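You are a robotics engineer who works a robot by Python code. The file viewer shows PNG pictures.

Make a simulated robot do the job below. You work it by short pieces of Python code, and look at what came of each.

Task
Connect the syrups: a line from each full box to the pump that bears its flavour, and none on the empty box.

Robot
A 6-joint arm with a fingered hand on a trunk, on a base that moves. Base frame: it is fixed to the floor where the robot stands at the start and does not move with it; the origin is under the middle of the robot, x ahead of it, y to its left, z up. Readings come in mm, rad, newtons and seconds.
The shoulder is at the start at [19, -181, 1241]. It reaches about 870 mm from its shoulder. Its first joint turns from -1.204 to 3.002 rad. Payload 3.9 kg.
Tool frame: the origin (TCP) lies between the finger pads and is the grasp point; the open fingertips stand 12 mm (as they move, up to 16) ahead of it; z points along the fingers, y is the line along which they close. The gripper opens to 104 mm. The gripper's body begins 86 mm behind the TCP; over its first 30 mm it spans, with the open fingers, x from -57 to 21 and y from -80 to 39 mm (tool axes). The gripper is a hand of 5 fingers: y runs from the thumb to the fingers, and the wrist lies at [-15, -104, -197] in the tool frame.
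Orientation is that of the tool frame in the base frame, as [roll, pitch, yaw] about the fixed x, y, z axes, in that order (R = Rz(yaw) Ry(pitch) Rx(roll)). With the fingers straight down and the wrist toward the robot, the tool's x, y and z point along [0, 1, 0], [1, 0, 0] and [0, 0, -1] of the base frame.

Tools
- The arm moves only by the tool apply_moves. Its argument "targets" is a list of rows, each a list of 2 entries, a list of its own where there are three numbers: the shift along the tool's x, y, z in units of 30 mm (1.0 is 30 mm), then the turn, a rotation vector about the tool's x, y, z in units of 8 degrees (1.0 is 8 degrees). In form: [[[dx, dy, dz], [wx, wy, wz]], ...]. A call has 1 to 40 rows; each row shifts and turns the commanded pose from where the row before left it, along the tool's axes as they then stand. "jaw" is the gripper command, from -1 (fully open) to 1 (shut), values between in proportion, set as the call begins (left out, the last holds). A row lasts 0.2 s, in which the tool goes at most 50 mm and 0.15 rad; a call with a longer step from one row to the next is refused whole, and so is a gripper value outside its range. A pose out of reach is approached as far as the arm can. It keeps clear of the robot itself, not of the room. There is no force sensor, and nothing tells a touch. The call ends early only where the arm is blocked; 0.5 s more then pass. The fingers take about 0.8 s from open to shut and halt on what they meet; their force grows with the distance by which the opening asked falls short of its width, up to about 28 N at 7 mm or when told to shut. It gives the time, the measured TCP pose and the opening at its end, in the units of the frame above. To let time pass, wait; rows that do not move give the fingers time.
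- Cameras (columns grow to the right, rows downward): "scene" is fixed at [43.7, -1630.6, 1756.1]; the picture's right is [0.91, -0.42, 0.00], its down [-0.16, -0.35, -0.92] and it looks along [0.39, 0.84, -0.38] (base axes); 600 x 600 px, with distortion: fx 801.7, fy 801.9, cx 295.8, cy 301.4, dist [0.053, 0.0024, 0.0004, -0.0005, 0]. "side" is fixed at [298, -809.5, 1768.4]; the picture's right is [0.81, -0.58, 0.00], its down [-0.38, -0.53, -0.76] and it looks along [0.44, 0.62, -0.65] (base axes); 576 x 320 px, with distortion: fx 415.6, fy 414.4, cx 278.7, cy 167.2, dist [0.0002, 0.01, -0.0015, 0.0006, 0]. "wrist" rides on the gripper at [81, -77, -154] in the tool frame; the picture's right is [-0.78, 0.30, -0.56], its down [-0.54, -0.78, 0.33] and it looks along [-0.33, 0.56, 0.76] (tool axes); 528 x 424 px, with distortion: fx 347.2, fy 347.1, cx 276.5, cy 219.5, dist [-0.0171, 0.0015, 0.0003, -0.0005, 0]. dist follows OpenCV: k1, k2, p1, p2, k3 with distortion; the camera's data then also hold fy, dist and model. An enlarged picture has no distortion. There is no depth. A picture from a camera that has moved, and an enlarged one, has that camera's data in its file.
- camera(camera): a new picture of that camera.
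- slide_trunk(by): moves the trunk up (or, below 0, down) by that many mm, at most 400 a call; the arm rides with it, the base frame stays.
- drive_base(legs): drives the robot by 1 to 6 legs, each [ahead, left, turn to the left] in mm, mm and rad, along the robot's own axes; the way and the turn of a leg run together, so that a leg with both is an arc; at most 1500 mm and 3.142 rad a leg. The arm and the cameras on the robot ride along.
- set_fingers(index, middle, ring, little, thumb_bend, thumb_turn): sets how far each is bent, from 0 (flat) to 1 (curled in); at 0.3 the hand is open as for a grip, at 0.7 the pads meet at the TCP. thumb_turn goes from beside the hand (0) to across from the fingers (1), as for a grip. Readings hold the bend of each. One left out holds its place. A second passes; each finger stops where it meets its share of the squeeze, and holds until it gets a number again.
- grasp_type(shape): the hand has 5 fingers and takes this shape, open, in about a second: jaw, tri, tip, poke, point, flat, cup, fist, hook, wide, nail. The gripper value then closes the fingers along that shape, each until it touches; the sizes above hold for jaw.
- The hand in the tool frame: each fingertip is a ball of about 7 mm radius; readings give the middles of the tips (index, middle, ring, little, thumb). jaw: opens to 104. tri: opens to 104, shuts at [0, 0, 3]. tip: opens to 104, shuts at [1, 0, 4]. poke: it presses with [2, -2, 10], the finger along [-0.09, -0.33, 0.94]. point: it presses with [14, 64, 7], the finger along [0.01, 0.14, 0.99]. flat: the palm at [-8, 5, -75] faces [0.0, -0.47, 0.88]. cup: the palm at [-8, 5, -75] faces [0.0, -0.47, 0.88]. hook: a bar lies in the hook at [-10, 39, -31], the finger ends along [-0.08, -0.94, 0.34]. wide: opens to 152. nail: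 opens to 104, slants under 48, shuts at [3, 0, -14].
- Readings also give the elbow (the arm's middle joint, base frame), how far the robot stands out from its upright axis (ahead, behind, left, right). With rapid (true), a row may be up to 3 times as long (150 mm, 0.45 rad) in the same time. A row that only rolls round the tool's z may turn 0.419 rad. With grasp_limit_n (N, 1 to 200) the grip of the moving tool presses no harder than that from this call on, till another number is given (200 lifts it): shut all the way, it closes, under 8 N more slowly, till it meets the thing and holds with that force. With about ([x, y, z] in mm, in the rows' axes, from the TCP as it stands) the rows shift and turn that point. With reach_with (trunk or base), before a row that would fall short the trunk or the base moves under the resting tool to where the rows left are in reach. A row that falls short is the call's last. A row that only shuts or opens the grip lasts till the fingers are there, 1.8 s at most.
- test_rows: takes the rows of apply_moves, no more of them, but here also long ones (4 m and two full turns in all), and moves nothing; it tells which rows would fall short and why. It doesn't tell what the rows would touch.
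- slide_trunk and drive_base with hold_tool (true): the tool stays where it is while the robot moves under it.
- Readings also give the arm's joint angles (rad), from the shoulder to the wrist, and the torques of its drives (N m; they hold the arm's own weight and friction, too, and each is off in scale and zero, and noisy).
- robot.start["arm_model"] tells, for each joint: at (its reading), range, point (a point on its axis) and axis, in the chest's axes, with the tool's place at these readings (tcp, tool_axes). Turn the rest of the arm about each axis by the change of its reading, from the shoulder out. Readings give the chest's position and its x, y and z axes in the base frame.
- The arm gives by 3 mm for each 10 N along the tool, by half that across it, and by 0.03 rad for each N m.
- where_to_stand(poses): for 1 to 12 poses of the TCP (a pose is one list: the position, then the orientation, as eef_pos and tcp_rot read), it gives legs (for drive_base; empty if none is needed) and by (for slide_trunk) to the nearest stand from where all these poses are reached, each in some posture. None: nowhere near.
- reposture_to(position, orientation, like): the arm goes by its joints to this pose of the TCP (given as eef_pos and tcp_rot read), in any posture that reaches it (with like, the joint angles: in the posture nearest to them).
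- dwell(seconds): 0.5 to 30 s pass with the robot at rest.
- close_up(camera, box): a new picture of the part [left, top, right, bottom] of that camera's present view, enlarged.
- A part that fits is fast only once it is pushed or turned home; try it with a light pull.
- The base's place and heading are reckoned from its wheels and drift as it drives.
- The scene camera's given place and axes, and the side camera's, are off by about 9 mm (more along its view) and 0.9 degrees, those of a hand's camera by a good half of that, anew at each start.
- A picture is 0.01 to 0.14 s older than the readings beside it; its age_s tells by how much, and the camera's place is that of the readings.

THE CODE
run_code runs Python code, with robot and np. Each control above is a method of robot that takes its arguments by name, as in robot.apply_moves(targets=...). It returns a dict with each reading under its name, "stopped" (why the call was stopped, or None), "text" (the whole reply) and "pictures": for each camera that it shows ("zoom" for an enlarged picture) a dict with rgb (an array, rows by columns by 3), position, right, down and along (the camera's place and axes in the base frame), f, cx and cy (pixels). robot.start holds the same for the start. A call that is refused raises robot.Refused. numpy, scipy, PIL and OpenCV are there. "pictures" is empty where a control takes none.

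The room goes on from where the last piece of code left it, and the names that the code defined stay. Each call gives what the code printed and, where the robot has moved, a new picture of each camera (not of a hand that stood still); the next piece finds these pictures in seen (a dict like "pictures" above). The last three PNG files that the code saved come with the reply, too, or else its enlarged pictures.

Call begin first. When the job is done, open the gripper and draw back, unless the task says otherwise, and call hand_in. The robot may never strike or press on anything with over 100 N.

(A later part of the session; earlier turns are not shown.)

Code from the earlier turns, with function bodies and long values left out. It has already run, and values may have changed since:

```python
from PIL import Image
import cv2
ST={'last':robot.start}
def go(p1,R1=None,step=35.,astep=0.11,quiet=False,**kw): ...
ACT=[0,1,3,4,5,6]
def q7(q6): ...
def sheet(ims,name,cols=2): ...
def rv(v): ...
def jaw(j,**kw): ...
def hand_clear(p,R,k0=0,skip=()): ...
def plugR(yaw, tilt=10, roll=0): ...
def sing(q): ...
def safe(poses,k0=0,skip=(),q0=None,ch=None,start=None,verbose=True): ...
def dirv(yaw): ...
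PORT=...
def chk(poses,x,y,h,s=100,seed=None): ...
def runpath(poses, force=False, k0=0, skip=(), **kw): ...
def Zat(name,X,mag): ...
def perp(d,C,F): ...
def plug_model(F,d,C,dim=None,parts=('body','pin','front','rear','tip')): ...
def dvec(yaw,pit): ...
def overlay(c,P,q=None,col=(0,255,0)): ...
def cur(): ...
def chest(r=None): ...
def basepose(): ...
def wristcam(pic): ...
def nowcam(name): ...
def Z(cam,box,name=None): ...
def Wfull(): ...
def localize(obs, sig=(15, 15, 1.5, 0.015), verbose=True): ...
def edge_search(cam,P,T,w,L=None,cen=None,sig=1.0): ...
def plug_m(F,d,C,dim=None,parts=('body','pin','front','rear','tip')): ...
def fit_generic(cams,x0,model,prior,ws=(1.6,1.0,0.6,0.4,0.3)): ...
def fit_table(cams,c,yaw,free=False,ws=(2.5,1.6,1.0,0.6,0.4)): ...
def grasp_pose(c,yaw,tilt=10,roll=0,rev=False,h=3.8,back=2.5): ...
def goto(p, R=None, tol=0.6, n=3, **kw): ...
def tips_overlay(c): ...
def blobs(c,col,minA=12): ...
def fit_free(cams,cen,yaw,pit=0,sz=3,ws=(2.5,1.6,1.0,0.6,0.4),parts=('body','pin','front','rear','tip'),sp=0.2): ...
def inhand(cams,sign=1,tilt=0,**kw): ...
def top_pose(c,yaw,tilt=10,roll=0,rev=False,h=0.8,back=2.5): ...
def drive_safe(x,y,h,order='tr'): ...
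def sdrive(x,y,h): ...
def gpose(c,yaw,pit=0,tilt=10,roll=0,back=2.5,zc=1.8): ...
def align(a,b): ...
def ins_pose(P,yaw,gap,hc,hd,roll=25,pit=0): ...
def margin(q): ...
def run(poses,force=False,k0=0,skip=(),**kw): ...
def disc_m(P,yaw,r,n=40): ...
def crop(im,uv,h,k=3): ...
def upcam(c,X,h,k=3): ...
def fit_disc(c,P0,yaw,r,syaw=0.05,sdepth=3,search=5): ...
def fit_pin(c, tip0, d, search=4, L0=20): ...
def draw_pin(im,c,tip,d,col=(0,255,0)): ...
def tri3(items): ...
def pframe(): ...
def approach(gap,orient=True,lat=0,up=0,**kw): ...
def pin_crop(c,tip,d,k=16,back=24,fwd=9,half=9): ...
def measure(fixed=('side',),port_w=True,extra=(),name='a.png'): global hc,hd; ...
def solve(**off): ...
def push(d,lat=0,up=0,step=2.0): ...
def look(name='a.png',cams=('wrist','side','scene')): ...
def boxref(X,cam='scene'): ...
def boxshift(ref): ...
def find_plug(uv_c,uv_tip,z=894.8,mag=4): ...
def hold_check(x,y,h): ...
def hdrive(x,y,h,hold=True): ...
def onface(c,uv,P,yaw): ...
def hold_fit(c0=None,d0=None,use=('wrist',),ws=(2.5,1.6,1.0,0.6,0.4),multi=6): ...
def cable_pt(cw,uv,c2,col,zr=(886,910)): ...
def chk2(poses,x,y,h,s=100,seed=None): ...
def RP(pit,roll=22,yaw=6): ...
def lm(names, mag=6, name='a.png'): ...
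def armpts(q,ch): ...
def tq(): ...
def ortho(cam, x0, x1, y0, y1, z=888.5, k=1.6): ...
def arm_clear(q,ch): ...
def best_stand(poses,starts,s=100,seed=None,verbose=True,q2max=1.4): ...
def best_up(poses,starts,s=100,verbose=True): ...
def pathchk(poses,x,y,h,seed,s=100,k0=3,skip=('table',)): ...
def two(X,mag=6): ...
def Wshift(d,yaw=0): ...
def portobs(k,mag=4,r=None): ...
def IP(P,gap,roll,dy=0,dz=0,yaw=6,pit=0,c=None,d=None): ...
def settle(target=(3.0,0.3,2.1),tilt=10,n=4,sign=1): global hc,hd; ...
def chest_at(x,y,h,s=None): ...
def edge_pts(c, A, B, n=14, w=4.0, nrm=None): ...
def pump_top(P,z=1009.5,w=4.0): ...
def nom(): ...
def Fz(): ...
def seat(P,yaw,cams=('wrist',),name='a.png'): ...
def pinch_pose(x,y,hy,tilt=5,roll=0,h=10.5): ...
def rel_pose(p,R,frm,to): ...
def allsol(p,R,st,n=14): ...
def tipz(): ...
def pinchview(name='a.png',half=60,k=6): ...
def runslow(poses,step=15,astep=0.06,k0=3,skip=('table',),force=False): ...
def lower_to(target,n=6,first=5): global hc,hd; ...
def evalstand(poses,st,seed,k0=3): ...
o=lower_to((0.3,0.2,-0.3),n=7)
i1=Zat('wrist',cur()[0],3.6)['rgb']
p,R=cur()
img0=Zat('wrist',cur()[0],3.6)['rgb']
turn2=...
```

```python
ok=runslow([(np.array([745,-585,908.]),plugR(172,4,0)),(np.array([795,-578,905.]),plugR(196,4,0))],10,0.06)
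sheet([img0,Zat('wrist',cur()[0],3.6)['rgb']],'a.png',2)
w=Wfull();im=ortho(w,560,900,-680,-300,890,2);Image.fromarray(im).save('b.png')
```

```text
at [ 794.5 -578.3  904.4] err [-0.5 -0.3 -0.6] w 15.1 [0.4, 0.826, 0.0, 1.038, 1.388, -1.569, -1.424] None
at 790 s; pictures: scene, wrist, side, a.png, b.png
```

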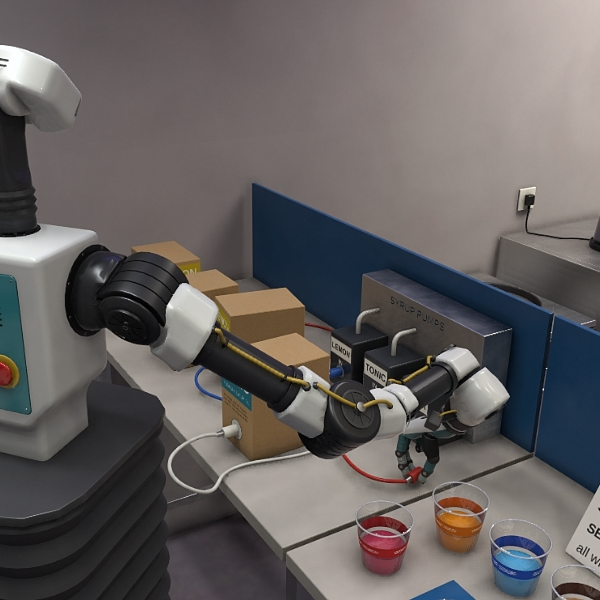

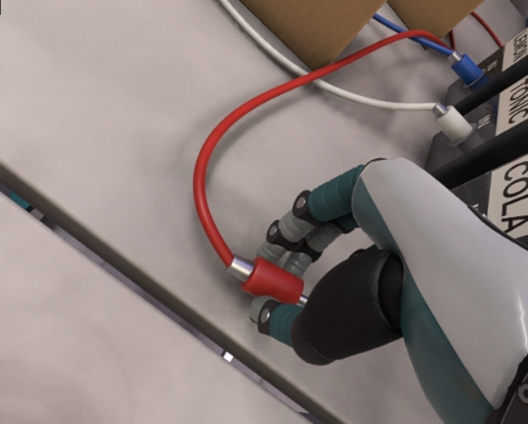

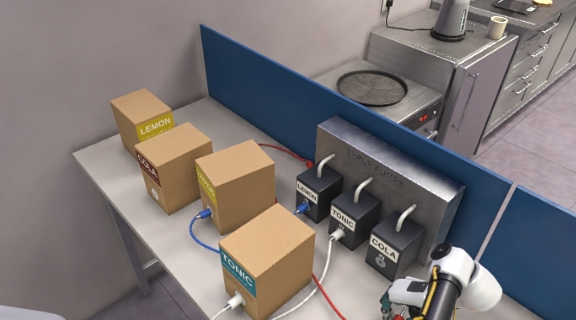

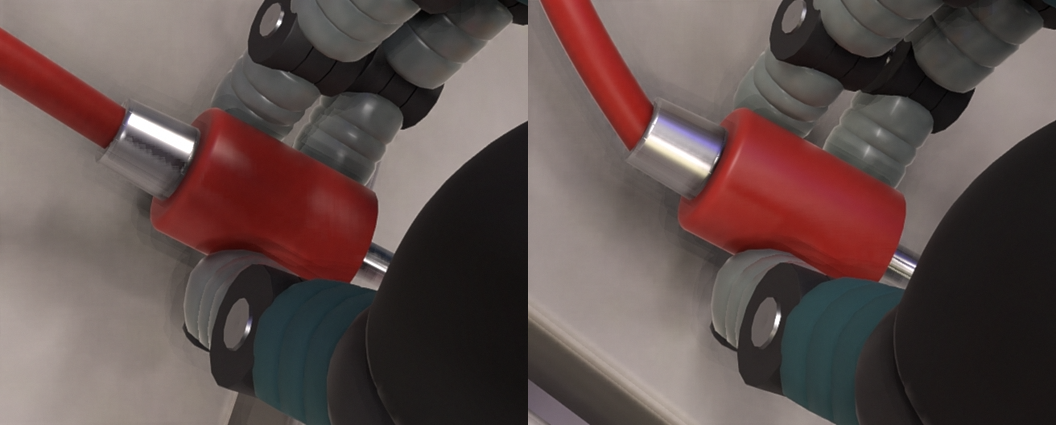

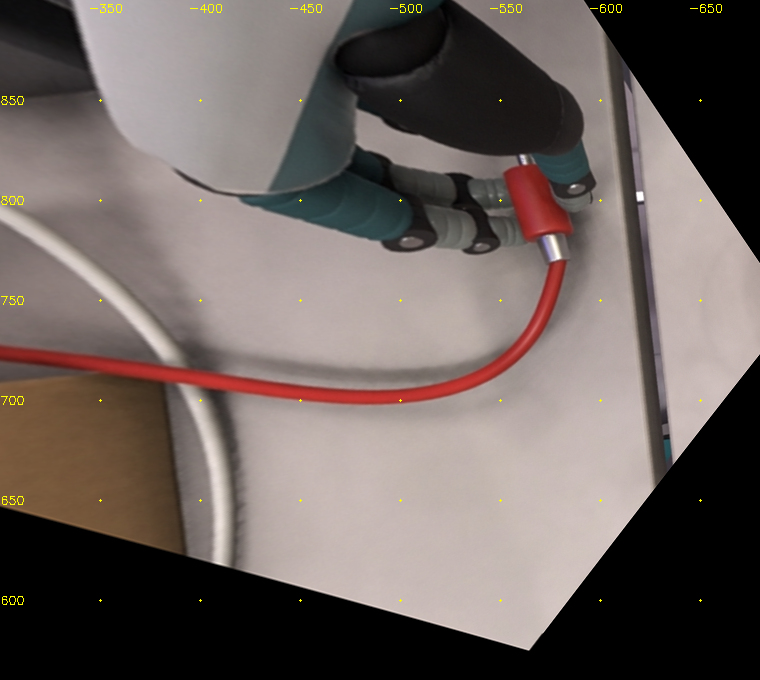

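```python
p,R=cur()
ok=hdrive(180,-550,0.8)
Wshift(p-cur()[0],0)
path=[(np.array([850,-600,908.]),plugR(185,4,0)),(np.array([845,-578,905.]),plugR(192,4,0))]
safe(path,3,('table',))
if ok: ok=runslow(path,10,0.06)
sheet([img0,Zat('wrist',cur()[0],3.6)['rgb']],'a.png',2)
w=Wfull();im=ortho(w,600,940,-680,-300,890,2);Image.fromarray(im).save('b.png')
```

```text
hold check err 0.0 marg 0.44 sing 52 base 44 (83.0, 'el', 'cups') [ 0.26  0.83  1.26  1.43 -1.49 -1.27]
  base [ 182.39 -550.45    0.8 ] tool [ 791.9 -577.4  904.8] None
[ 850. -600.  908.] err 0.0 marg 0.53 sing 51 [ 0.43  0.82  0.98  1.37 -1.45 -1.29] (26.1, 'neck', 'cups') (86.4, 'el', 'cups')
[ 845. -578.  905.] err 0.0 marg 0.47 sing 46 [ 0.53  0.75  0.9   1.28 -1.54 -1.4 ] (34.7, 'pipR', 'pC') (91.8, 'el', 'cups')
at [ 846.7 -578.1  904.4] err [ 1.7 -0.1 -0.6] w 14.3 [0.513, 0.757, 0.0, 0.941, 1.288, -1.539, -1.377] None
at 795 s; pictures: scene, wrist, side, a.png, b.png
```

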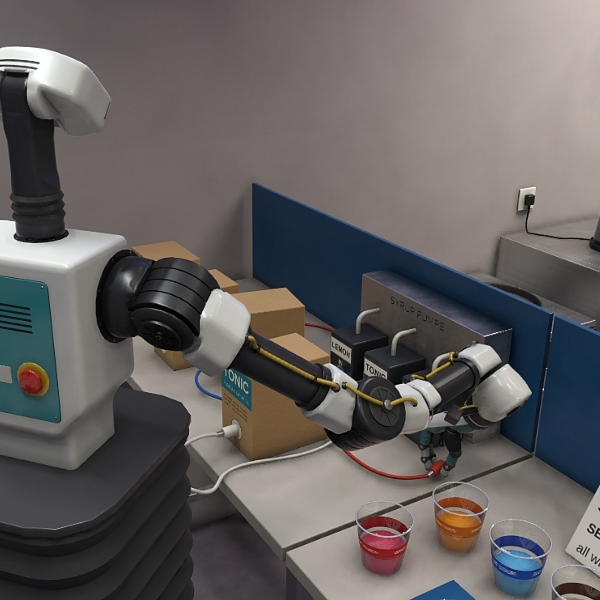

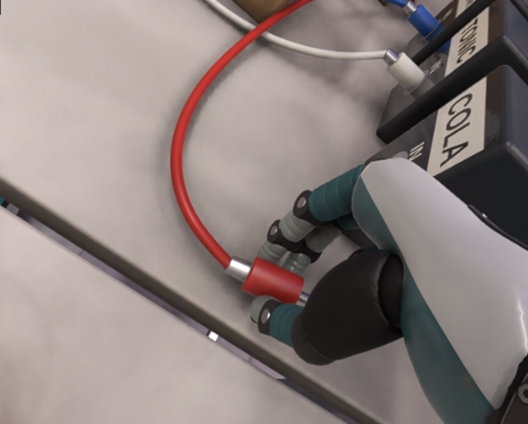

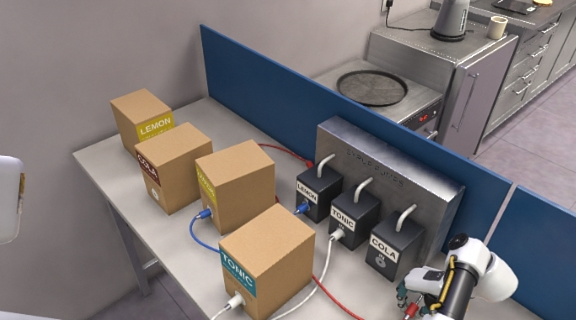

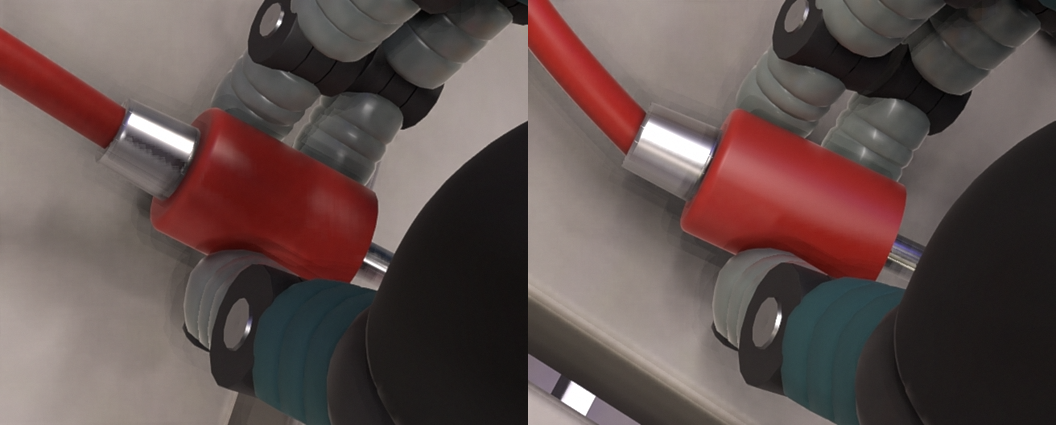

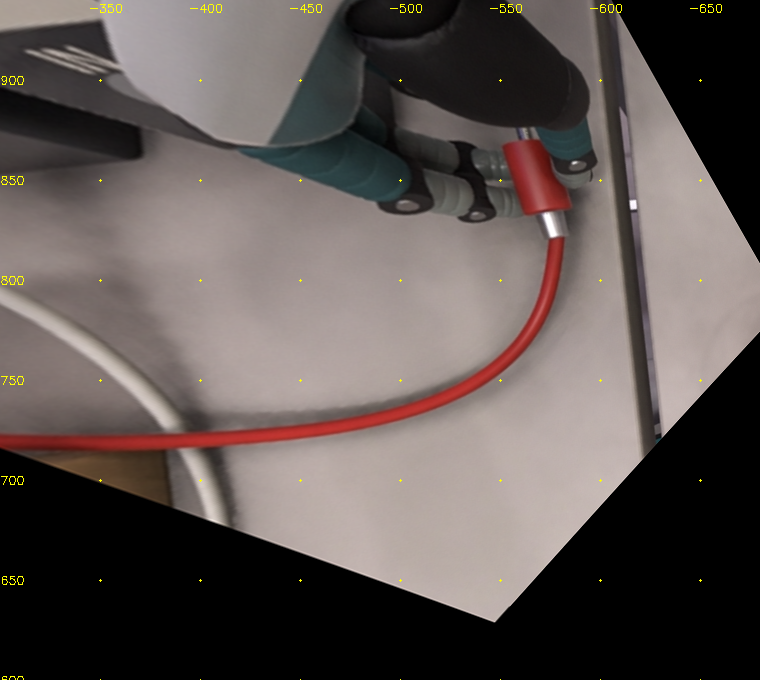

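```python
R=plugR(192,4,0);tau0=np.array(ST['last']['joint torques'])
goto(np.array([839,-570,902.]),R,step=5,n=1)
goto(np.array([839,-570,897.]),R,step=2,n=2);tq();print(tipz()[:,2])
jaw(0.48);i1=Zat('wrist',cur()[0],2.5)['rgb']
jaw(0.25);i2=Zat('wrist',cur()[0],2.5)['rgb']
sheet([i1,i2],'a.png',2)
```

```text
goto 1 at [ 839.  -569.6  901.8] err [ 0.   0.4 -0.2] [ 0.2 -0.  -0.1] w 14.0 None
goto 2 at [ 839.3 -570.1  898.1] err [ 0.3 -0.1  1.1] [-0.1 -0.1 -0.2] w 13.9 None
   tau-tau0 [-1.21 -0.93 -0.21 -0.49 -0.12  0.12 -0.03] [8.9, 14.4, 4.0] [-10.3, 11.6, 4.7] [-0.3, -15.9, 2.6]
[3.2 1.2 4. ]
jaw 0.48 w 26.6 [0.59, 0.59, 0.95, 0.98, 0.6, 1.0] [[9.1, 20.2, 4.4], [-8.8, 21.0, 3.5], [-24.4, -6.8, -55.8], [-36.6, -8.2, -64.6], [0.2, -21.3, 3.5]]
jaw 0.25 w 37.6 [0.55, 0.55, 0.95, 0.96, 0.56, 1.0] [[8.9, 25.5, 4.1], [-7.7, 25.2, 5.0], [-24.1, -6.9, -54.4], [-35.6, -8.1, -62.2], [0.2, -26.9, 3.0]]
at 802 s; pictures: scene, wrist, side, a.png
```

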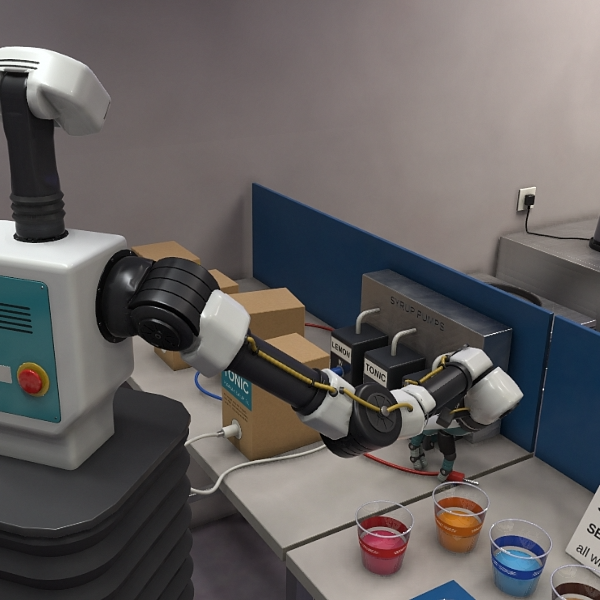

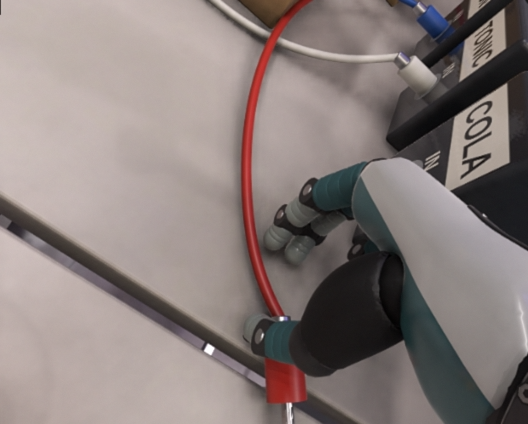

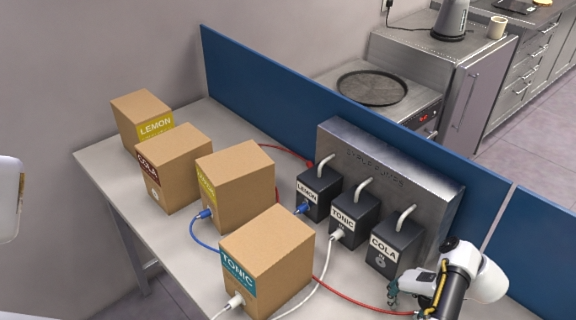

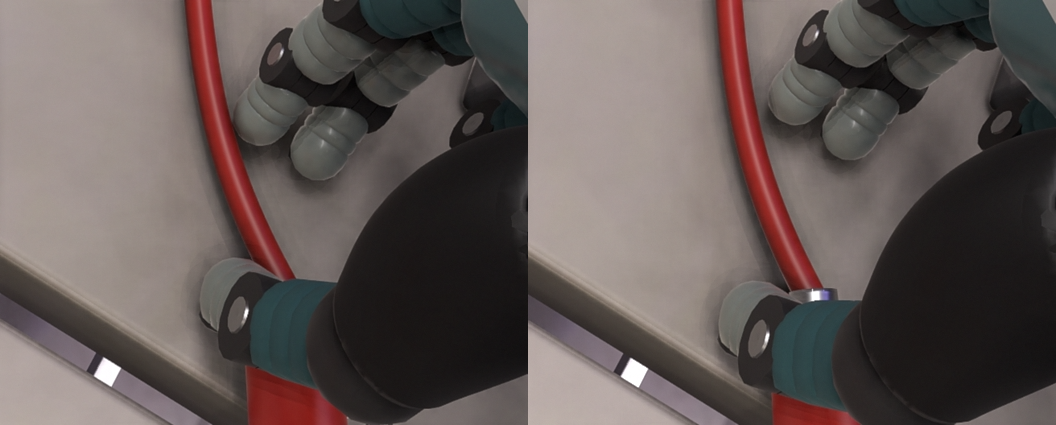

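```python
p,R=cur()
ok=runslow([(p+[0,0,30],R),(p+[-5,-10,60],plugR(170,4,0))],10,0.08)
c0=np.array([872,-605,894.8]);cs=Zat('scene',c0,6);cw=Zat('wrist',c0,3.5)
c1,y1,o=fit_table([cs],c0,-45,ws=(8,5,3.5,2.5,1.6,1.0,0.6,0.4))
w=Wfull();im=ortho(w,640,980,-680,-300,890,2);sheet(o+[im],'a.png',2)
```

```text
at [ 834.4 -580.7  956.8] err [ 1.3 -0.5  0.2] w 37.9 [0.12, 1.0, 0.0, 1.477, 1.459, -1.183, -0.74] None
centre [ 865.2 -603.9  894.7] yaw -49.9 pitch 1.1 dims [10.3 29.5  3.1 29.7] inl [0.65]
at 805 s; pictures: scene, wrist, side, a.png
```

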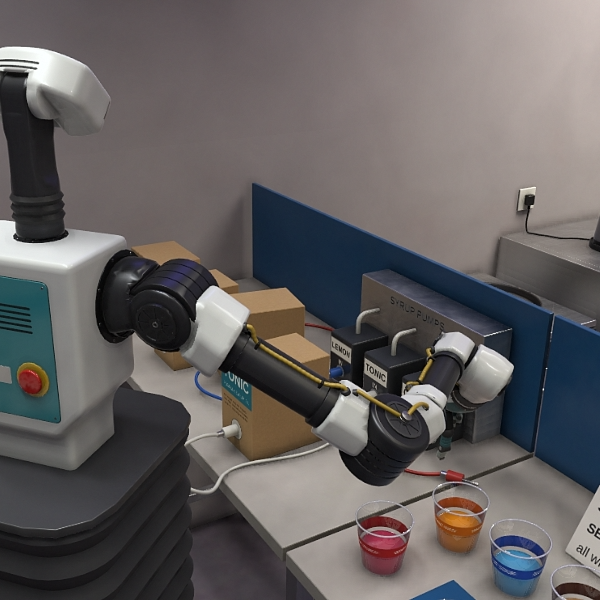

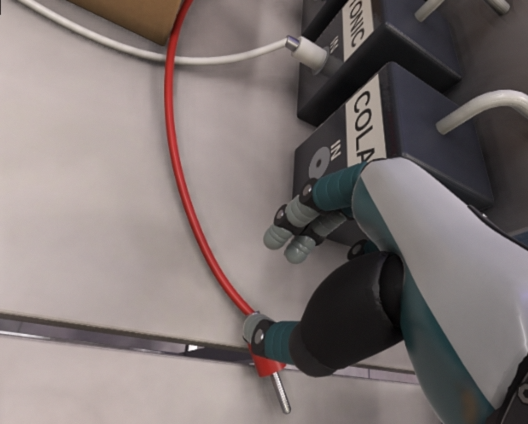

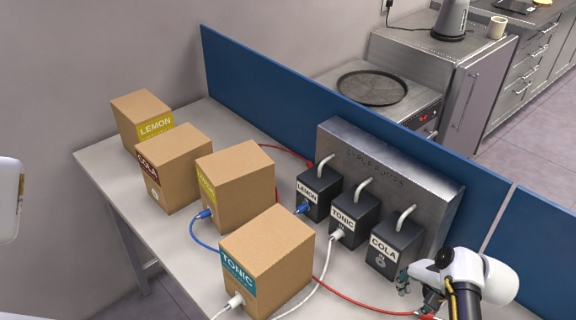

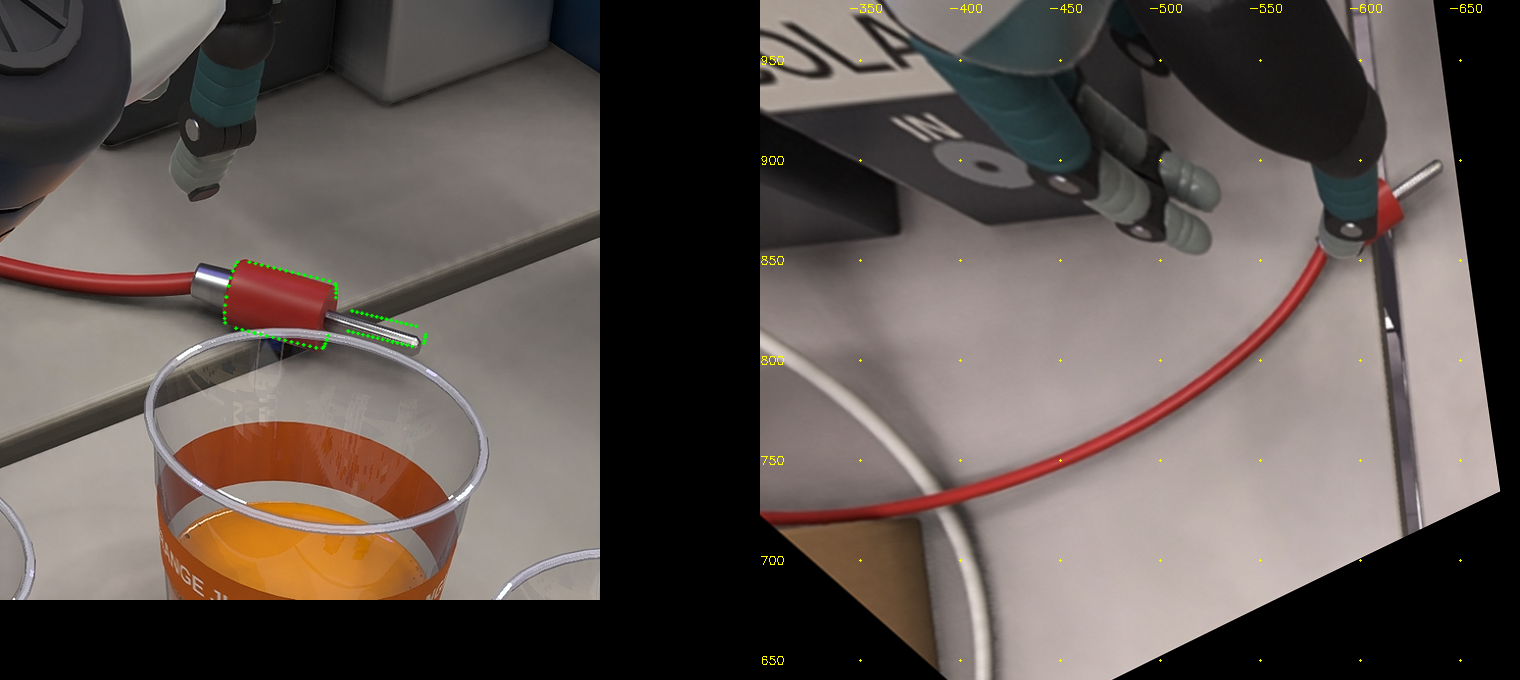

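```python
for c,yw in [((866,-605),-51),((868,-603),-30),((872,-605),-10),((872,-607),5),((850,-609),5)]:
    p,R=gpose([c[0],c[1],894.8],yw,0,10,0,3);h=hand_clear(p,R,3,('table',))
    for nm,seed,starts in (('std',q7([0.6,0.1,0.9,-0.6,-1.5,2.2]),[(180,-500,0.5),(200,-400,0.2)]),('flip',q7([0.3,0.9,0.9,-2.6,1.7,-0.6]),[(180,-600,0.9),(180,-500,0.7)])):
        b=best_stand([(p,R),(p+[0,0,50],R)],starts,verbose=False,seed=seed)
        print(c,yw,nm,'hand',h,'score %.2f stand (%.0f,%.0f,%.2f)'%b[:4],b[4][0][0][ACT].round(2),b[4][0][1])
```

```text
(866, -605) -51 std hand (-7.0, 'wrist', 'pCpipe') score -0.26 stand (268,-403,0.32) [ 1.18  0.08  0.03 -0.36 -1.58  2.85] (8.9, 'fore', 'pCpipe')
(866, -605) -51 flip hand (-7.0, 'wrist', 'pCpipe') score 0.93 stand (235,-208,0.81) [ 0.27  1.1   0.48 -2.61  1.65 -0.72] (32.9, 'fore', 'panel')
(868, -603) -30 std hand (-6.8, 'wrist', 'pCpipe') score 0.37 stand (218,-494,0.53) [ 0.98  0.14  0.23 -0.42 -1.67  2.61] (12.9, 'fore', 'pC')
(868, -603) -30 flip hand (-6.8, 'wrist', 'pCpipe') score 1.30 stand (199,-274,0.88) [ 0.07  1.13  0.76 -2.54  1.61 -0.79] (48.5, 'fore', 'panel')
(872, -605) -10 std hand (18.7, 'neck2', 'pC') score 0.94 stand (182,-528,0.63) [ 0.87  0.2   0.42 -0.48 -1.58  2.32] (33.0, 'fore', 'pC')
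(872, -605) -10 flip hand (18.7, 'neck2', 'pC') score 1.30 stand (138,-503,1.19) [ 0.05  1.13  0.81 -2.53  1.62 -0.78] (62.6, 'fore', 'pCpipe')
(872, -607) 5 std hand (27.9, 'pipM', 'cups') score 1.30 stand (180,-500,0.50) [ 0.78  0.13  0.6  -0.57 -1.47  2.03] (52.3, 'fore', 'pC')
(872, -607) 5 flip hand (27.9, 'pipM', 'cups') score 1.30 stand (128,-544,1.21) [-0.02  1.15  0.93 -2.54  1.53 -0.89] (79.9, 'fore', 'pCpipe')
(850, -609) 5 std hand (25.9, 'pipM', 'cups') score 1.30 stand (130,-467,0.61) [ 0.73  0.31  0.63 -0.44 -1.45  2.  ] (63.2, 'fore', 'tonic')
(850, -609) 5 flip hand (25.9, 'pipM', 'cups') score 1.30 stand (163,-567,1.18) [-0.12  1.14  1.21 -2.5   1.66 -0.71] (82.5, 'fore', 'pC')
at 805 s; pictures: none, as the robot has not moved
```

```python
c1=np.array([866,-604.5,894.5]);y1=-52
pg,Rg=grasp_pose(c1,y1,4,0,True,1.5)
fin=[(np.array([872,-604,906.]),plugR(160,4,0)),(np.array([872,-606,897.]),plugR(185,4,0))]
safe([(pg+[0,0,45],Rg),(pg,Rg),(pg+[0,0,10],Rg)]+fin,3,('table',))
ok=runslow([(pg+[0,0,45],Rg),(pg+[0,0,17],Rg)],15,0.08)
p,R=cur();hc,hd,o=hold_fit(R.T@(c1-p),R.T@dirv(y1),ws=(4,2.5,1.6,1.0,0.6,0.4));print(p+R@hc,np.degrees(np.arctan2(*(R@hd)[[1,0]])),tipz())
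sheet(o+[Zat('scene',p,4)['rgb']],'b.png',2)
```

```text
[ 866. -604.  941.] err 0.0 marg 0.86 sing 66 [-0.08  1.    1.6   0.94 -0.85  0.2 ] (38.0, 'pipM', 'pC') (103.7, 'el', 'cups')
[ 866. -604.  896.] err 0.0 marg 0.95 sing 75 [-0.02  0.87  1.48  0.89 -0.84  0.08] (13.7, 'neck', 'cups') (66.3, 'el', 'cups')
[ 866. -604.  906.] err 0.0 marg 1.01 sing 80 [-0.04  0.89  1.51  0.9  -0.84  0.11] (17.0, 'neck', 'cups') (70.1, 'el', 'cups')
[ 872. -604.  906.] err 0.0 marg 0.88 sing 65 [ 0.24  0.88  1.18  1.35 -1.13 -0.82] (16.8, 'neck', 'cups') (77.1, 'el', 'cups')
[ 872. -606.  897.] err 0.0 marg 0.53 sing 22 [ 0.67  0.76  0.63  1.22 -1.48 -1.49] (14.1, 'neck', 'cups') (90.0, 'el', 'cups')
at [ 865.9 -604.8  911.7] err [-0.1 -0.3 -1.6] w 37.9 [-0.056, 0.918, 0.0, 1.541, 0.908, -0.843, 0.143] None
  in tool: centre [-4.7  1.2 15.7] tilt -175.1 side -2.8 tip [-48.9  -0.9  11.9] inl [0.76]
[ 868.999 -606.752  895.637] -54.77245160150739 [[ 880.4 -581.9   16.8]
 [ 890.3 -595.    14.6]
 [ 844.5 -621.    17.2]]
at 808 s; pictures: scene, wrist, side, b.png
```

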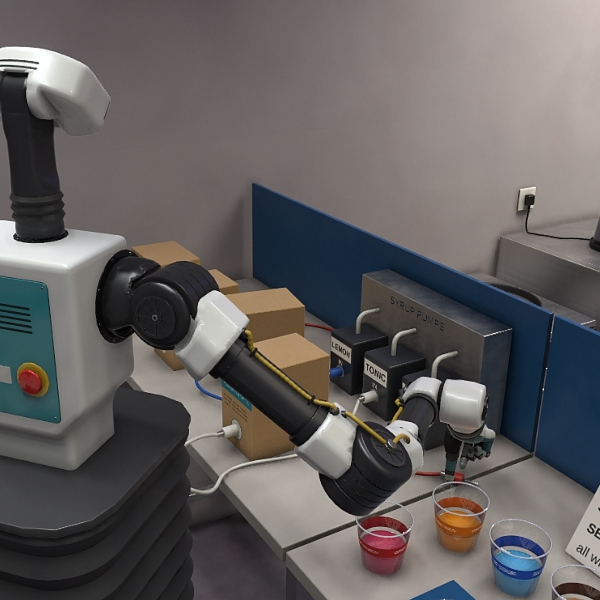

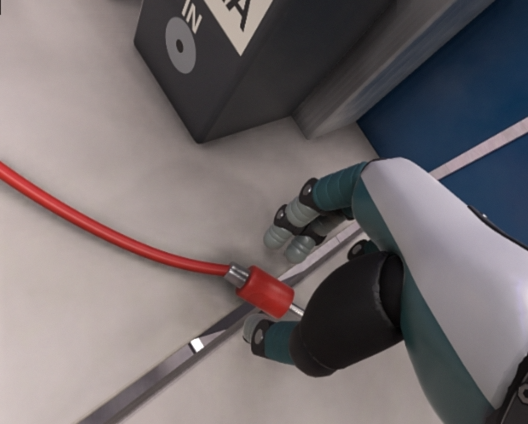

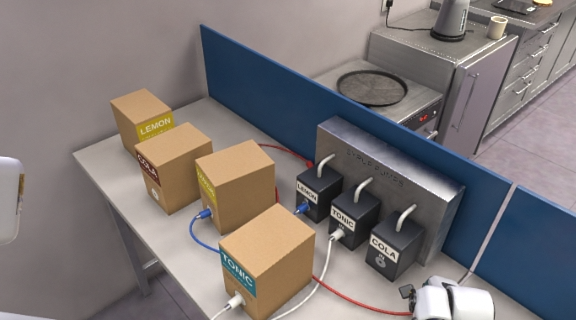

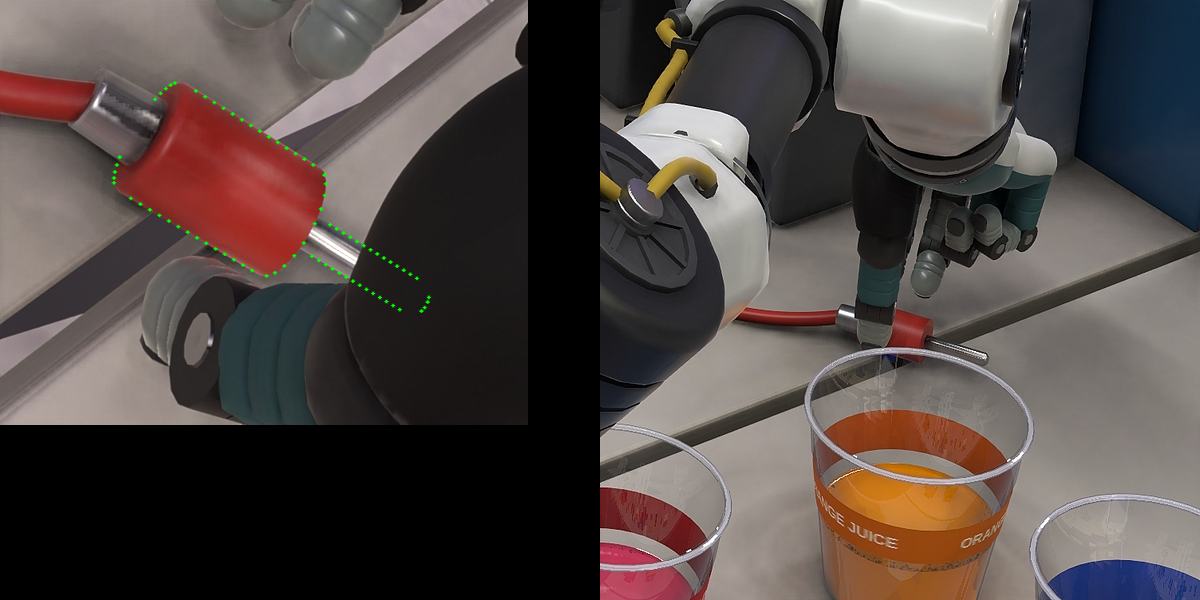

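```python
tau0=np.array(ST['last']['joint torques'])
o=lower_to((0.3,0.2,0.0),n=7)
jaw(1.0,grasp_limit_n=18)
p,R=cur();zg=p[2];go(p+[0,0,9],R,step=2.5,quiet=True);print(ST['last']['grip_width'],zg)
if ST['last']['grip_width']>12:
    ok=runslow([(np.array([875,-612,zg+9]),plugR(155,4,0)),(np.array([872,-606,zg+8]),plugR(188,4,0))],8,0.06)
w=Wfull();im=ortho(w,700,940,-680,-440,884.5,3);p,R=cur();cv2.drawMarker(im,(int((-440-p[1])*3),int((940-p[0])*3)),(0,255,0),cv2.MARKER_CROSS,16,1)
sheet([im,Zat('scene',p,6)['rgb']],'b.png',2)
```

```text
in tool: centre [0.1 0.1 4.6] tilt -175.1 side -2.8 tip [-44.1  -2.    0.8] inl [0.71]
   tau-tau0 [ 0.34 -0.65 -0.13  0.1   0.12  0.21 -0.02] [8.9, 25.5, 4.1] [-7.7, 25.2, 5.0] [0.2, -26.9, 3.0]
   tipz [5.2 3.  5.6]
  in tool: centre [-0.4  0.7  2.8] tilt -175.3 side -2.7 tip [-44.6  -1.4  -0.8] inl [0.68]
   tau-tau0 [ 0.54 -0.91 -0.08  0.02  0.06  0.22 -0.03] [8.9, 25.5, 4.1] [-7.7, 25.2, 5.0] [0.2, -26.9, 3.0]
   tipz [4.3 2.1 4.7]
  in tool: centre [0.3 0.5 1. ] tilt -175.5 side -2.7 tip [-44.   -1.6  -2.5] inl [0.66]
   tau-tau0 [ 0.02 -0.05 -0.19 -0.08  0.23  0.18  0.  ] [8.9, 25.5, 4.1] [-7.7, 25.2, 5.0] [0.2, -26.9, 3.0]
   tipz [ 1.9 -0.3  2.3]
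  in tool: centre [ 0.4 -0.3  0.3] tilt -175.3 side -2.7 tip [-43.8  -2.4  -3.3] inl [0.62]
   tau-tau0 [ 0.33 -0.82 -0.26  0.22  0.06  0.06  0.  ] [8.9, 25.5, 4.1] [-7.7, 25.2, 5.0] [0.2, -26.9, 3.0]
   tipz [ 1.5 -0.7  1.9]
jaw 1.0 w 15.0 [0.65, 0.66, 0.97, 0.98, 0.62, 1.0] [[9.4, 12.3, 4.0], [-8.7, 13.6, 4.7], [-24.6, -6.5, -58.2], [-35.5, -8.2, -63.7], [-0.6, -18.2, 2.9]]
12.7 896.2702575496103
at [ 871.1 -607.4  905.6] err [-0.9 -1.4  1.3] w 12.5 [0.642, 0.773, 0.0, 0.71, 1.236, -1.527, -1.471] None
at 819 s; pictures: scene, wrist, side, b.png
```

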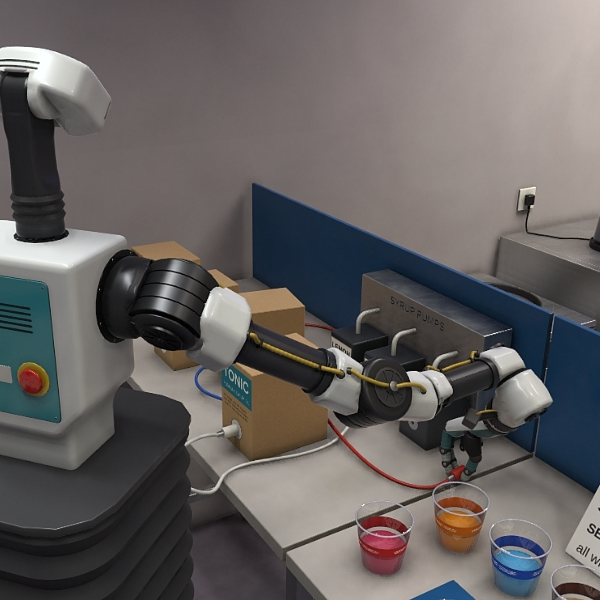

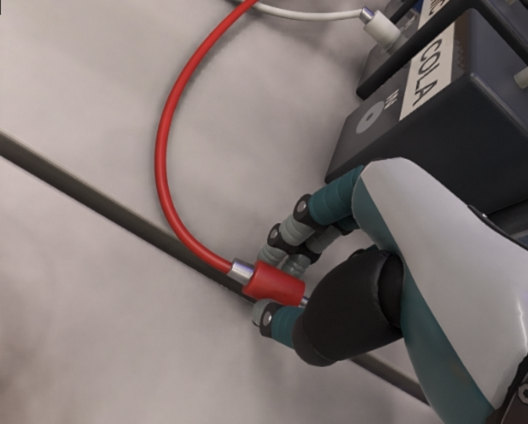

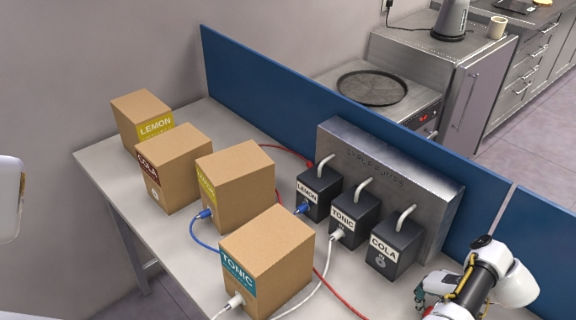

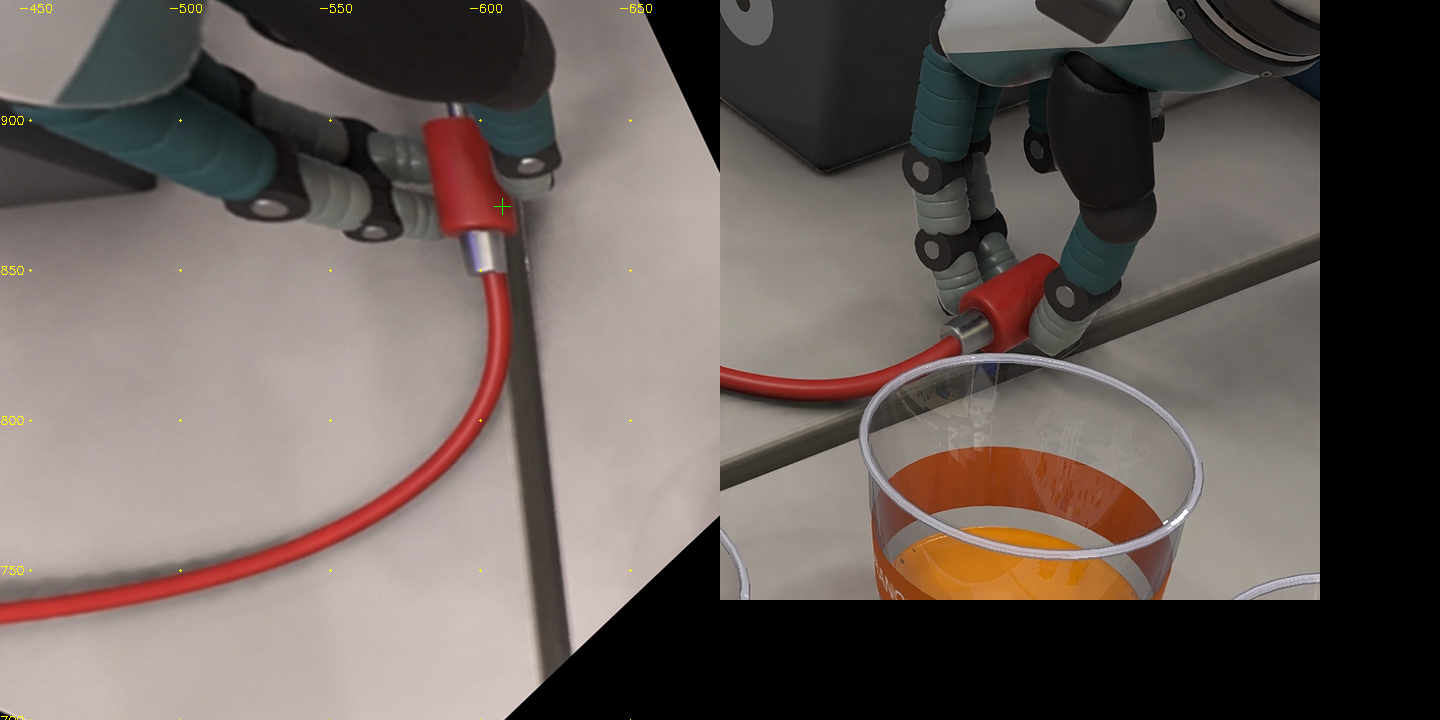

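```python
R=plugR(186,4,0);tau0=np.array(ST['last']['joint torques'])
goto(np.array([872,-607.5,899.]),R,step=3,n=1)
goto(np.array([872,-607.5,895.3]),R,step=1.5,n=2);tq();print(tipz()[:,2])
ims=[Zat('scene',cur()[0],6)['rgb']]
for j in (0.66,0.58,0.5):
    jaw(j);ims.append(Zat('scene',cur()[0],6)['rgb'])
sheet(ims,'a.png',2)
```

```text
goto 1 at [ 872.6 -607.7  898.1] err [ 0.6 -0.2 -0.9] [-0.1  0.2  0.2] w 12.3 None
goto 2 at [ 872.4 -606.9  895.5] err [0.4 0.6 0.2] [-0.2  0.1 -0.4] w 12.7 None
   tau-tau0 [-1.23 -0.63  0.05 -0.01 -0.16  0.3  -0.06] [8.6, 12.7, 5.2] [-10.1, 11.4, 4.4] [-1.0, -18.3, 3.5]
[-0.6 -1.2  0.5]
jaw 0.66 w 19.5 [0.63, 0.66, 1.0, 1.0, 0.61, 1.0] [[8.2, 15.0, 5.4], [-10.0, 13.2, 2.3], [-24.3, -3.5, -65.9], [-36.7, -4.4, -70.5], [0.0, -20.8, 3.1]]
jaw 0.58 w 22.8 [0.61, 0.63, 1.0, 1.0, 0.59, 1.0] [[8.3, 18.4, 5.2], [-10.3, 16.6, 2.9], [-24.3, -3.5, -65.9], [-36.7, -4.4, -70.5], [-1.1, -21.3, 3.2]]
jaw 0.5 w 28.5 [0.61, 0.6, 0.96, 0.97, 0.59, 1.0] [[8.7, 18.0, 4.7], [-9.2, 20.9, 3.0], [-25.8, -6.9, -56.6], [-36.4, -8.3, -63.8], [-0.1, -20.0, 1.9]]
at 827 s; pictures: scene, wrist, side, a.png
```

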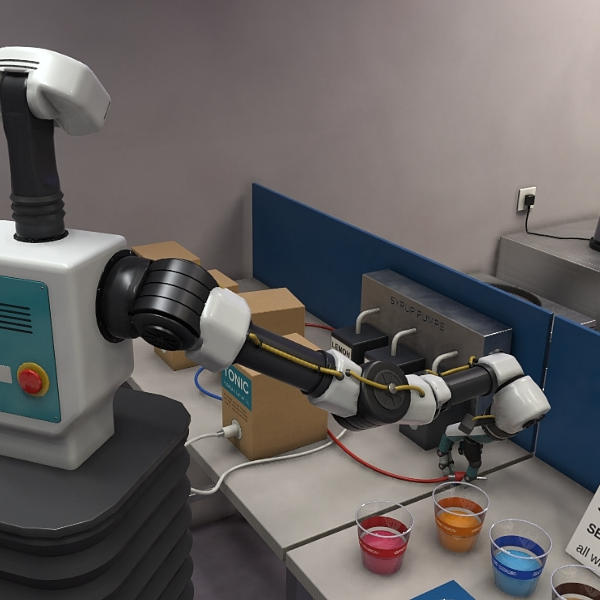

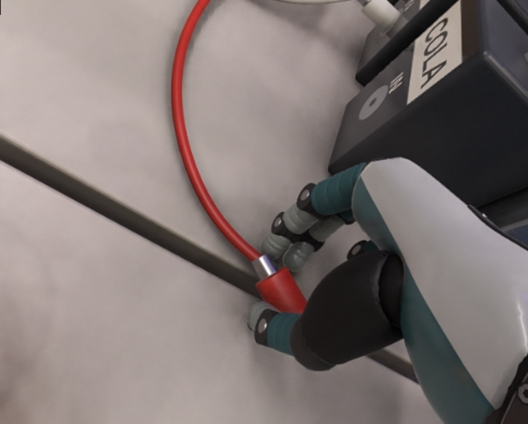

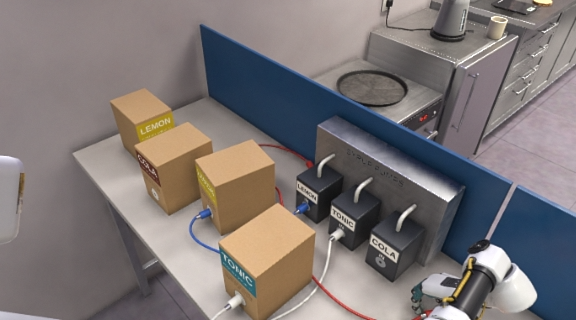

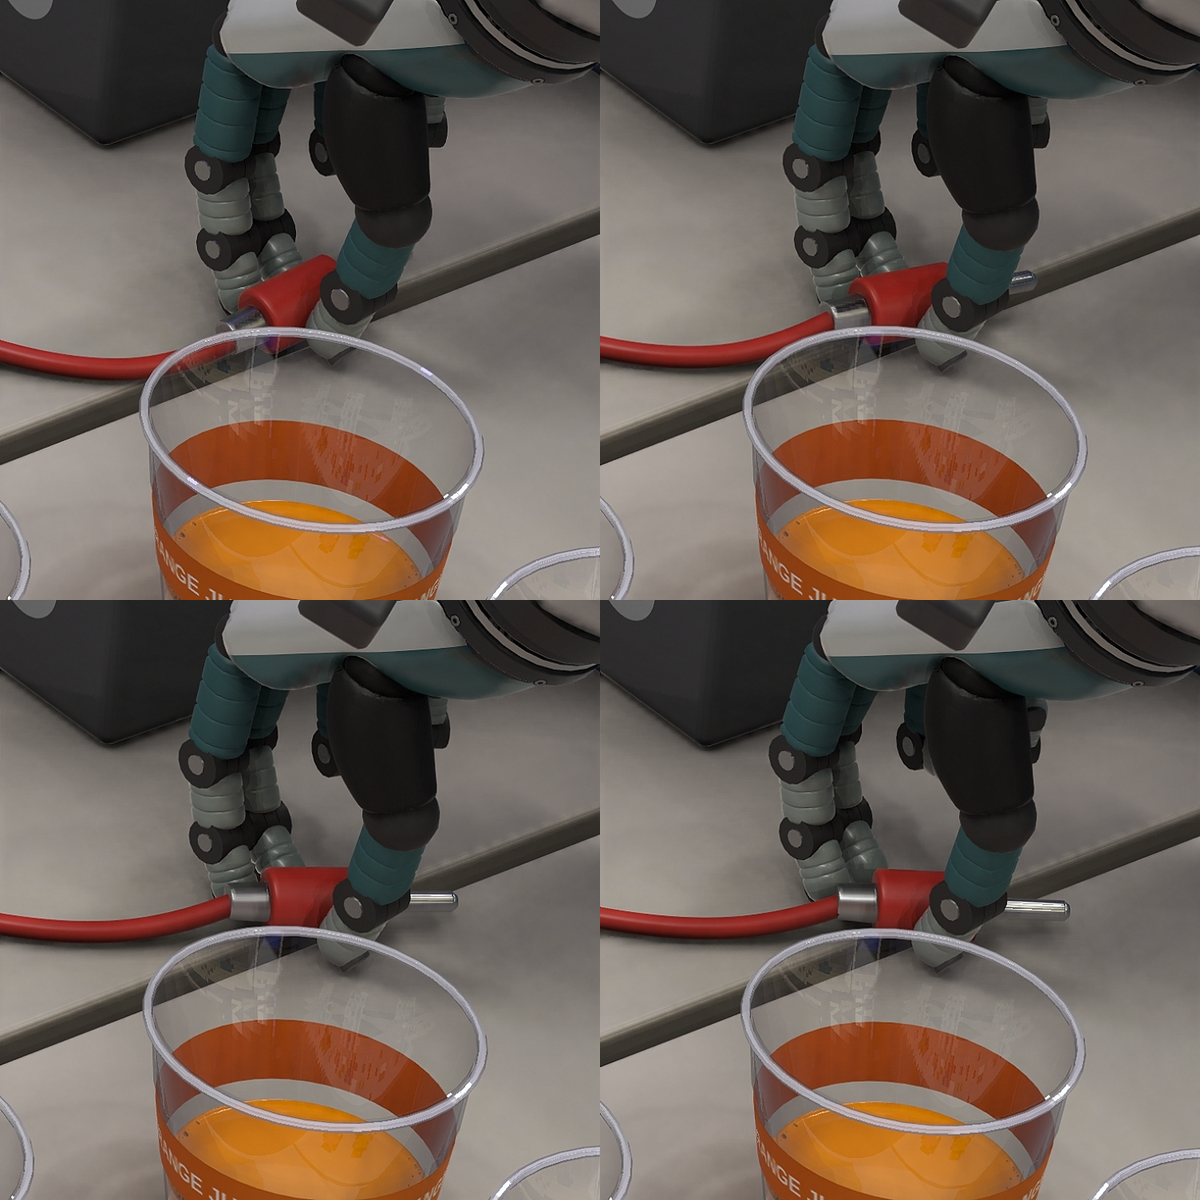

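```python
hc_=np.array([2.,0.5,1.8]);hd_=np.array([0.985,0,0.174])
sf=q7([0.1,1.1,0.8,-2.55,1.6,-0.75])
def bs(nm,poses,starts,seed=sf,q2max=1.4):
    b=best_stand(poses,starts,verbose=False,seed=seed,q2max=q2max)
    print(nm,'hand',min(hand_clear(p,R,3,('table',)) for p,R in poses),'score %.2f stand (%.0f,%.0f,%.2f)'%b[:4],[(q[ACT].round(2).tolist(),c,round(sing(q))) for q,c in (b[4][0],b[4][-1])]);return b
for c,yw in [((780,-600),-85),((810,-600),-70),((830,-610),-55),((790,-560),-65)]:
    p,R=gpose([c[0],c[1],894.8],yw,0,10,0,3)
    bs(str((c,yw)),[(p,R),(p+[0,0,50],R)],[(200,-300,0.8),(180,-500,0.7),(200,-200,0.4)])
for roll in (10,20,30):
    bs('pC roll %d'%roll,[IP(PORT['pC'][0],30,roll),IP(PORT['pC'][0],-31,roll)],[(180,-450,1.1),(150,-300,0.9)])
    bs('CP roll %d'%roll,[IP(PORT['CP'][0],30,roll),IP(PORT['CP'][0],-31,roll)],[(-150,50,1.0),(-100,-100,1.3)])
```

```text
((780, -600), -85) hand (30.3, 'neck2', 'pC') score 0.81 stand (229,-211,0.81) [([-0.05, 1.17, 0.57, -2.05, 1.8, -0.17], (92.5, 'fore', 'panel'), 36), ([-0.32, 1.33, 0.74, -1.73, 1.8, -0.08], (93.0, 'fore', 'panel'), 29)]
((810, -600), -70) hand (9.6, 'wrist', 'pCpipe') score 0.92 stand (236,-214,0.82) [([-0.05, 1.17, 0.65, -2.17, 1.77, -0.33], (62.5, 'fore', 'panel'), 41), ([-0.28, 1.33, 0.8, -1.89, 1.78, -0.25], (65.5, 'fore', 'panel'), 32)]
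((830, -610), -55) hand (4.1, 'wrist', 'pCpipe') score 1.07 stand (228,-183,0.78) [([0.13, 1.14, 0.55, -2.47, 1.67, -0.65], (62.3, 'fore', 'panel'), 37), ([-0.07, 1.27, 0.73, -2.23, 1.74, -0.58], (68.7, 'fore', 'panel'), 37)]
((790, -560), -65) hand (-5.9, 'wrist', 'pCpipe') score 0.97 stand (228,-164,0.78) [([-0.08, 1.17, 0.77, -2.2, 1.76, -0.35], (50.3, 'fore', 'pCpipe'), 47), ([-0.29, 1.34, 0.9, -1.92, 1.76, -0.27], (68.0, 'fore', 'panel'), 34)]
pC roll 10 hand (-2.4, 'pipI', 'pC') score 1.30 stand (194,-419,1.07) [([-0.35, 1.32, 1.61, -2.2, 1.57, -0.43], (78.5, 'fore', 'tonic'), 47), ([-0.1, 1.18, 1.37, -2.37, 1.64, -0.69], (73.4, 'fore', 'pCpipe'), 66)]
CP roll 10 hand (-3.7, 'pipI', 'cola') score 1.30 stand (-259,129,1.15) [([-0.2, 1.29, 1.21, -2.23, 1.5, -0.73], (83.2, 'fore', 'cola'), 52), ([0.19, 1.12, 0.89, -2.53, 1.53, -1.02], (60.7, 'fore', 'cola'), 61)]
pC roll 20 hand (-1.0, 'pipI', 'pC') score 1.30 stand (213,-417,0.93) [([-0.19, 1.18, 1.66, -2.27, 1.57, -0.55], (105.2, 'fore', 'tonic'), 64), ([0.03, 1.07, 1.43, -2.4, 1.62, -0.78], (74.9, 'fore', 'pCpipe'), 80)]
CP roll 20 hand (-3.7, 'pipI', 'cola') score 1.30 stand (-150,100,1.00) [([-0.17, 1.18, 1.62, -2.26, 1.58, -0.52], (77.8, 'fore', 'cola'), 64), ([0.04, 1.07, 1.39, -2.39, 1.62, -0.75], (55.8, 'fore', 'cola'), 79)]
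pC roll 30 hand (-0.4, 'pipI', 'pC') score 1.30 stand (230,-400,0.77) [([-0.07, 1.03, 1.67, -2.3, 1.54, -0.72], (116.4, 'fore', 'pCpipe'), 80), ([0.14, 0.93, 1.43, -2.41, 1.58, -0.93], (84.7, 'fore', 'pCpipe'), 95)]
CP roll 30 hand (-3.7, 'pipI', 'cola') score 1.30 stand (-150,50,1.00) [([-0.1, 1.11, 1.59, -2.22, 1.5, -0.54], (75.6, 'fore', 'cola'), 73), ([0.1, 1.02, 1.35, -2.32, 1.53, -0.76], (50.6, 'fore', 'cola'), 85)]
at 827 s; pictures: none, as the robot has not moved
```

```python
jaw(0.35);jaw(0.2)
p,R=cur()
ok=runslow([(p+[0,0,25],R),(p+[-5,0,50],plugR(150,4,0))],8,0.08)
c0=np.array([884,-612,894.8]);cs=Zat('scene',c0,6)
c1,y1,o=fit_table([cs],c0,-40,ws=(8,5,3.5,2.5,1.6,1.0,0.6,0.4))
w=Wfull();im=ortho(w,640,980,-680,-300,890,2);sheet(o+[im],'a.png',2)
```

```text
jaw 0.35 w 34.0 [0.57, 0.58, 0.95, 0.96, 0.57, 1.0] [[9.2, 23.3, 3.8], [-9.0, 22.8, 2.5], [-25.0, -7.8, -54.3], [-36.8, -8.1, -61.4], [0.2, -25.0, 3.0]]
jaw 0.2 w 42.2 [0.54, 0.53, 0.95, 0.96, 0.54, 1.0] [[8.3, 27.9, 3.7], [-8.0, 29.9, 4.4], [-25.0, -7.8, -54.3], [-36.8, -8.1, -61.4], [0.2, -28.9, 3.8]]
at [ 866.5 -606.4  944.1] err [-1.1  0.1 -1.6] w 42.8 [0.051, 1.023, 0.0, 1.447, 1.342, -0.984, -0.429] None
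centre [ 882.3 -619.5  894.9] yaw -42.2 pitch 0.2 dims [10.3 29.5  3.1 29.7] inl [0.96]
at 833 s; pictures: scene, wrist, side, a.png
```

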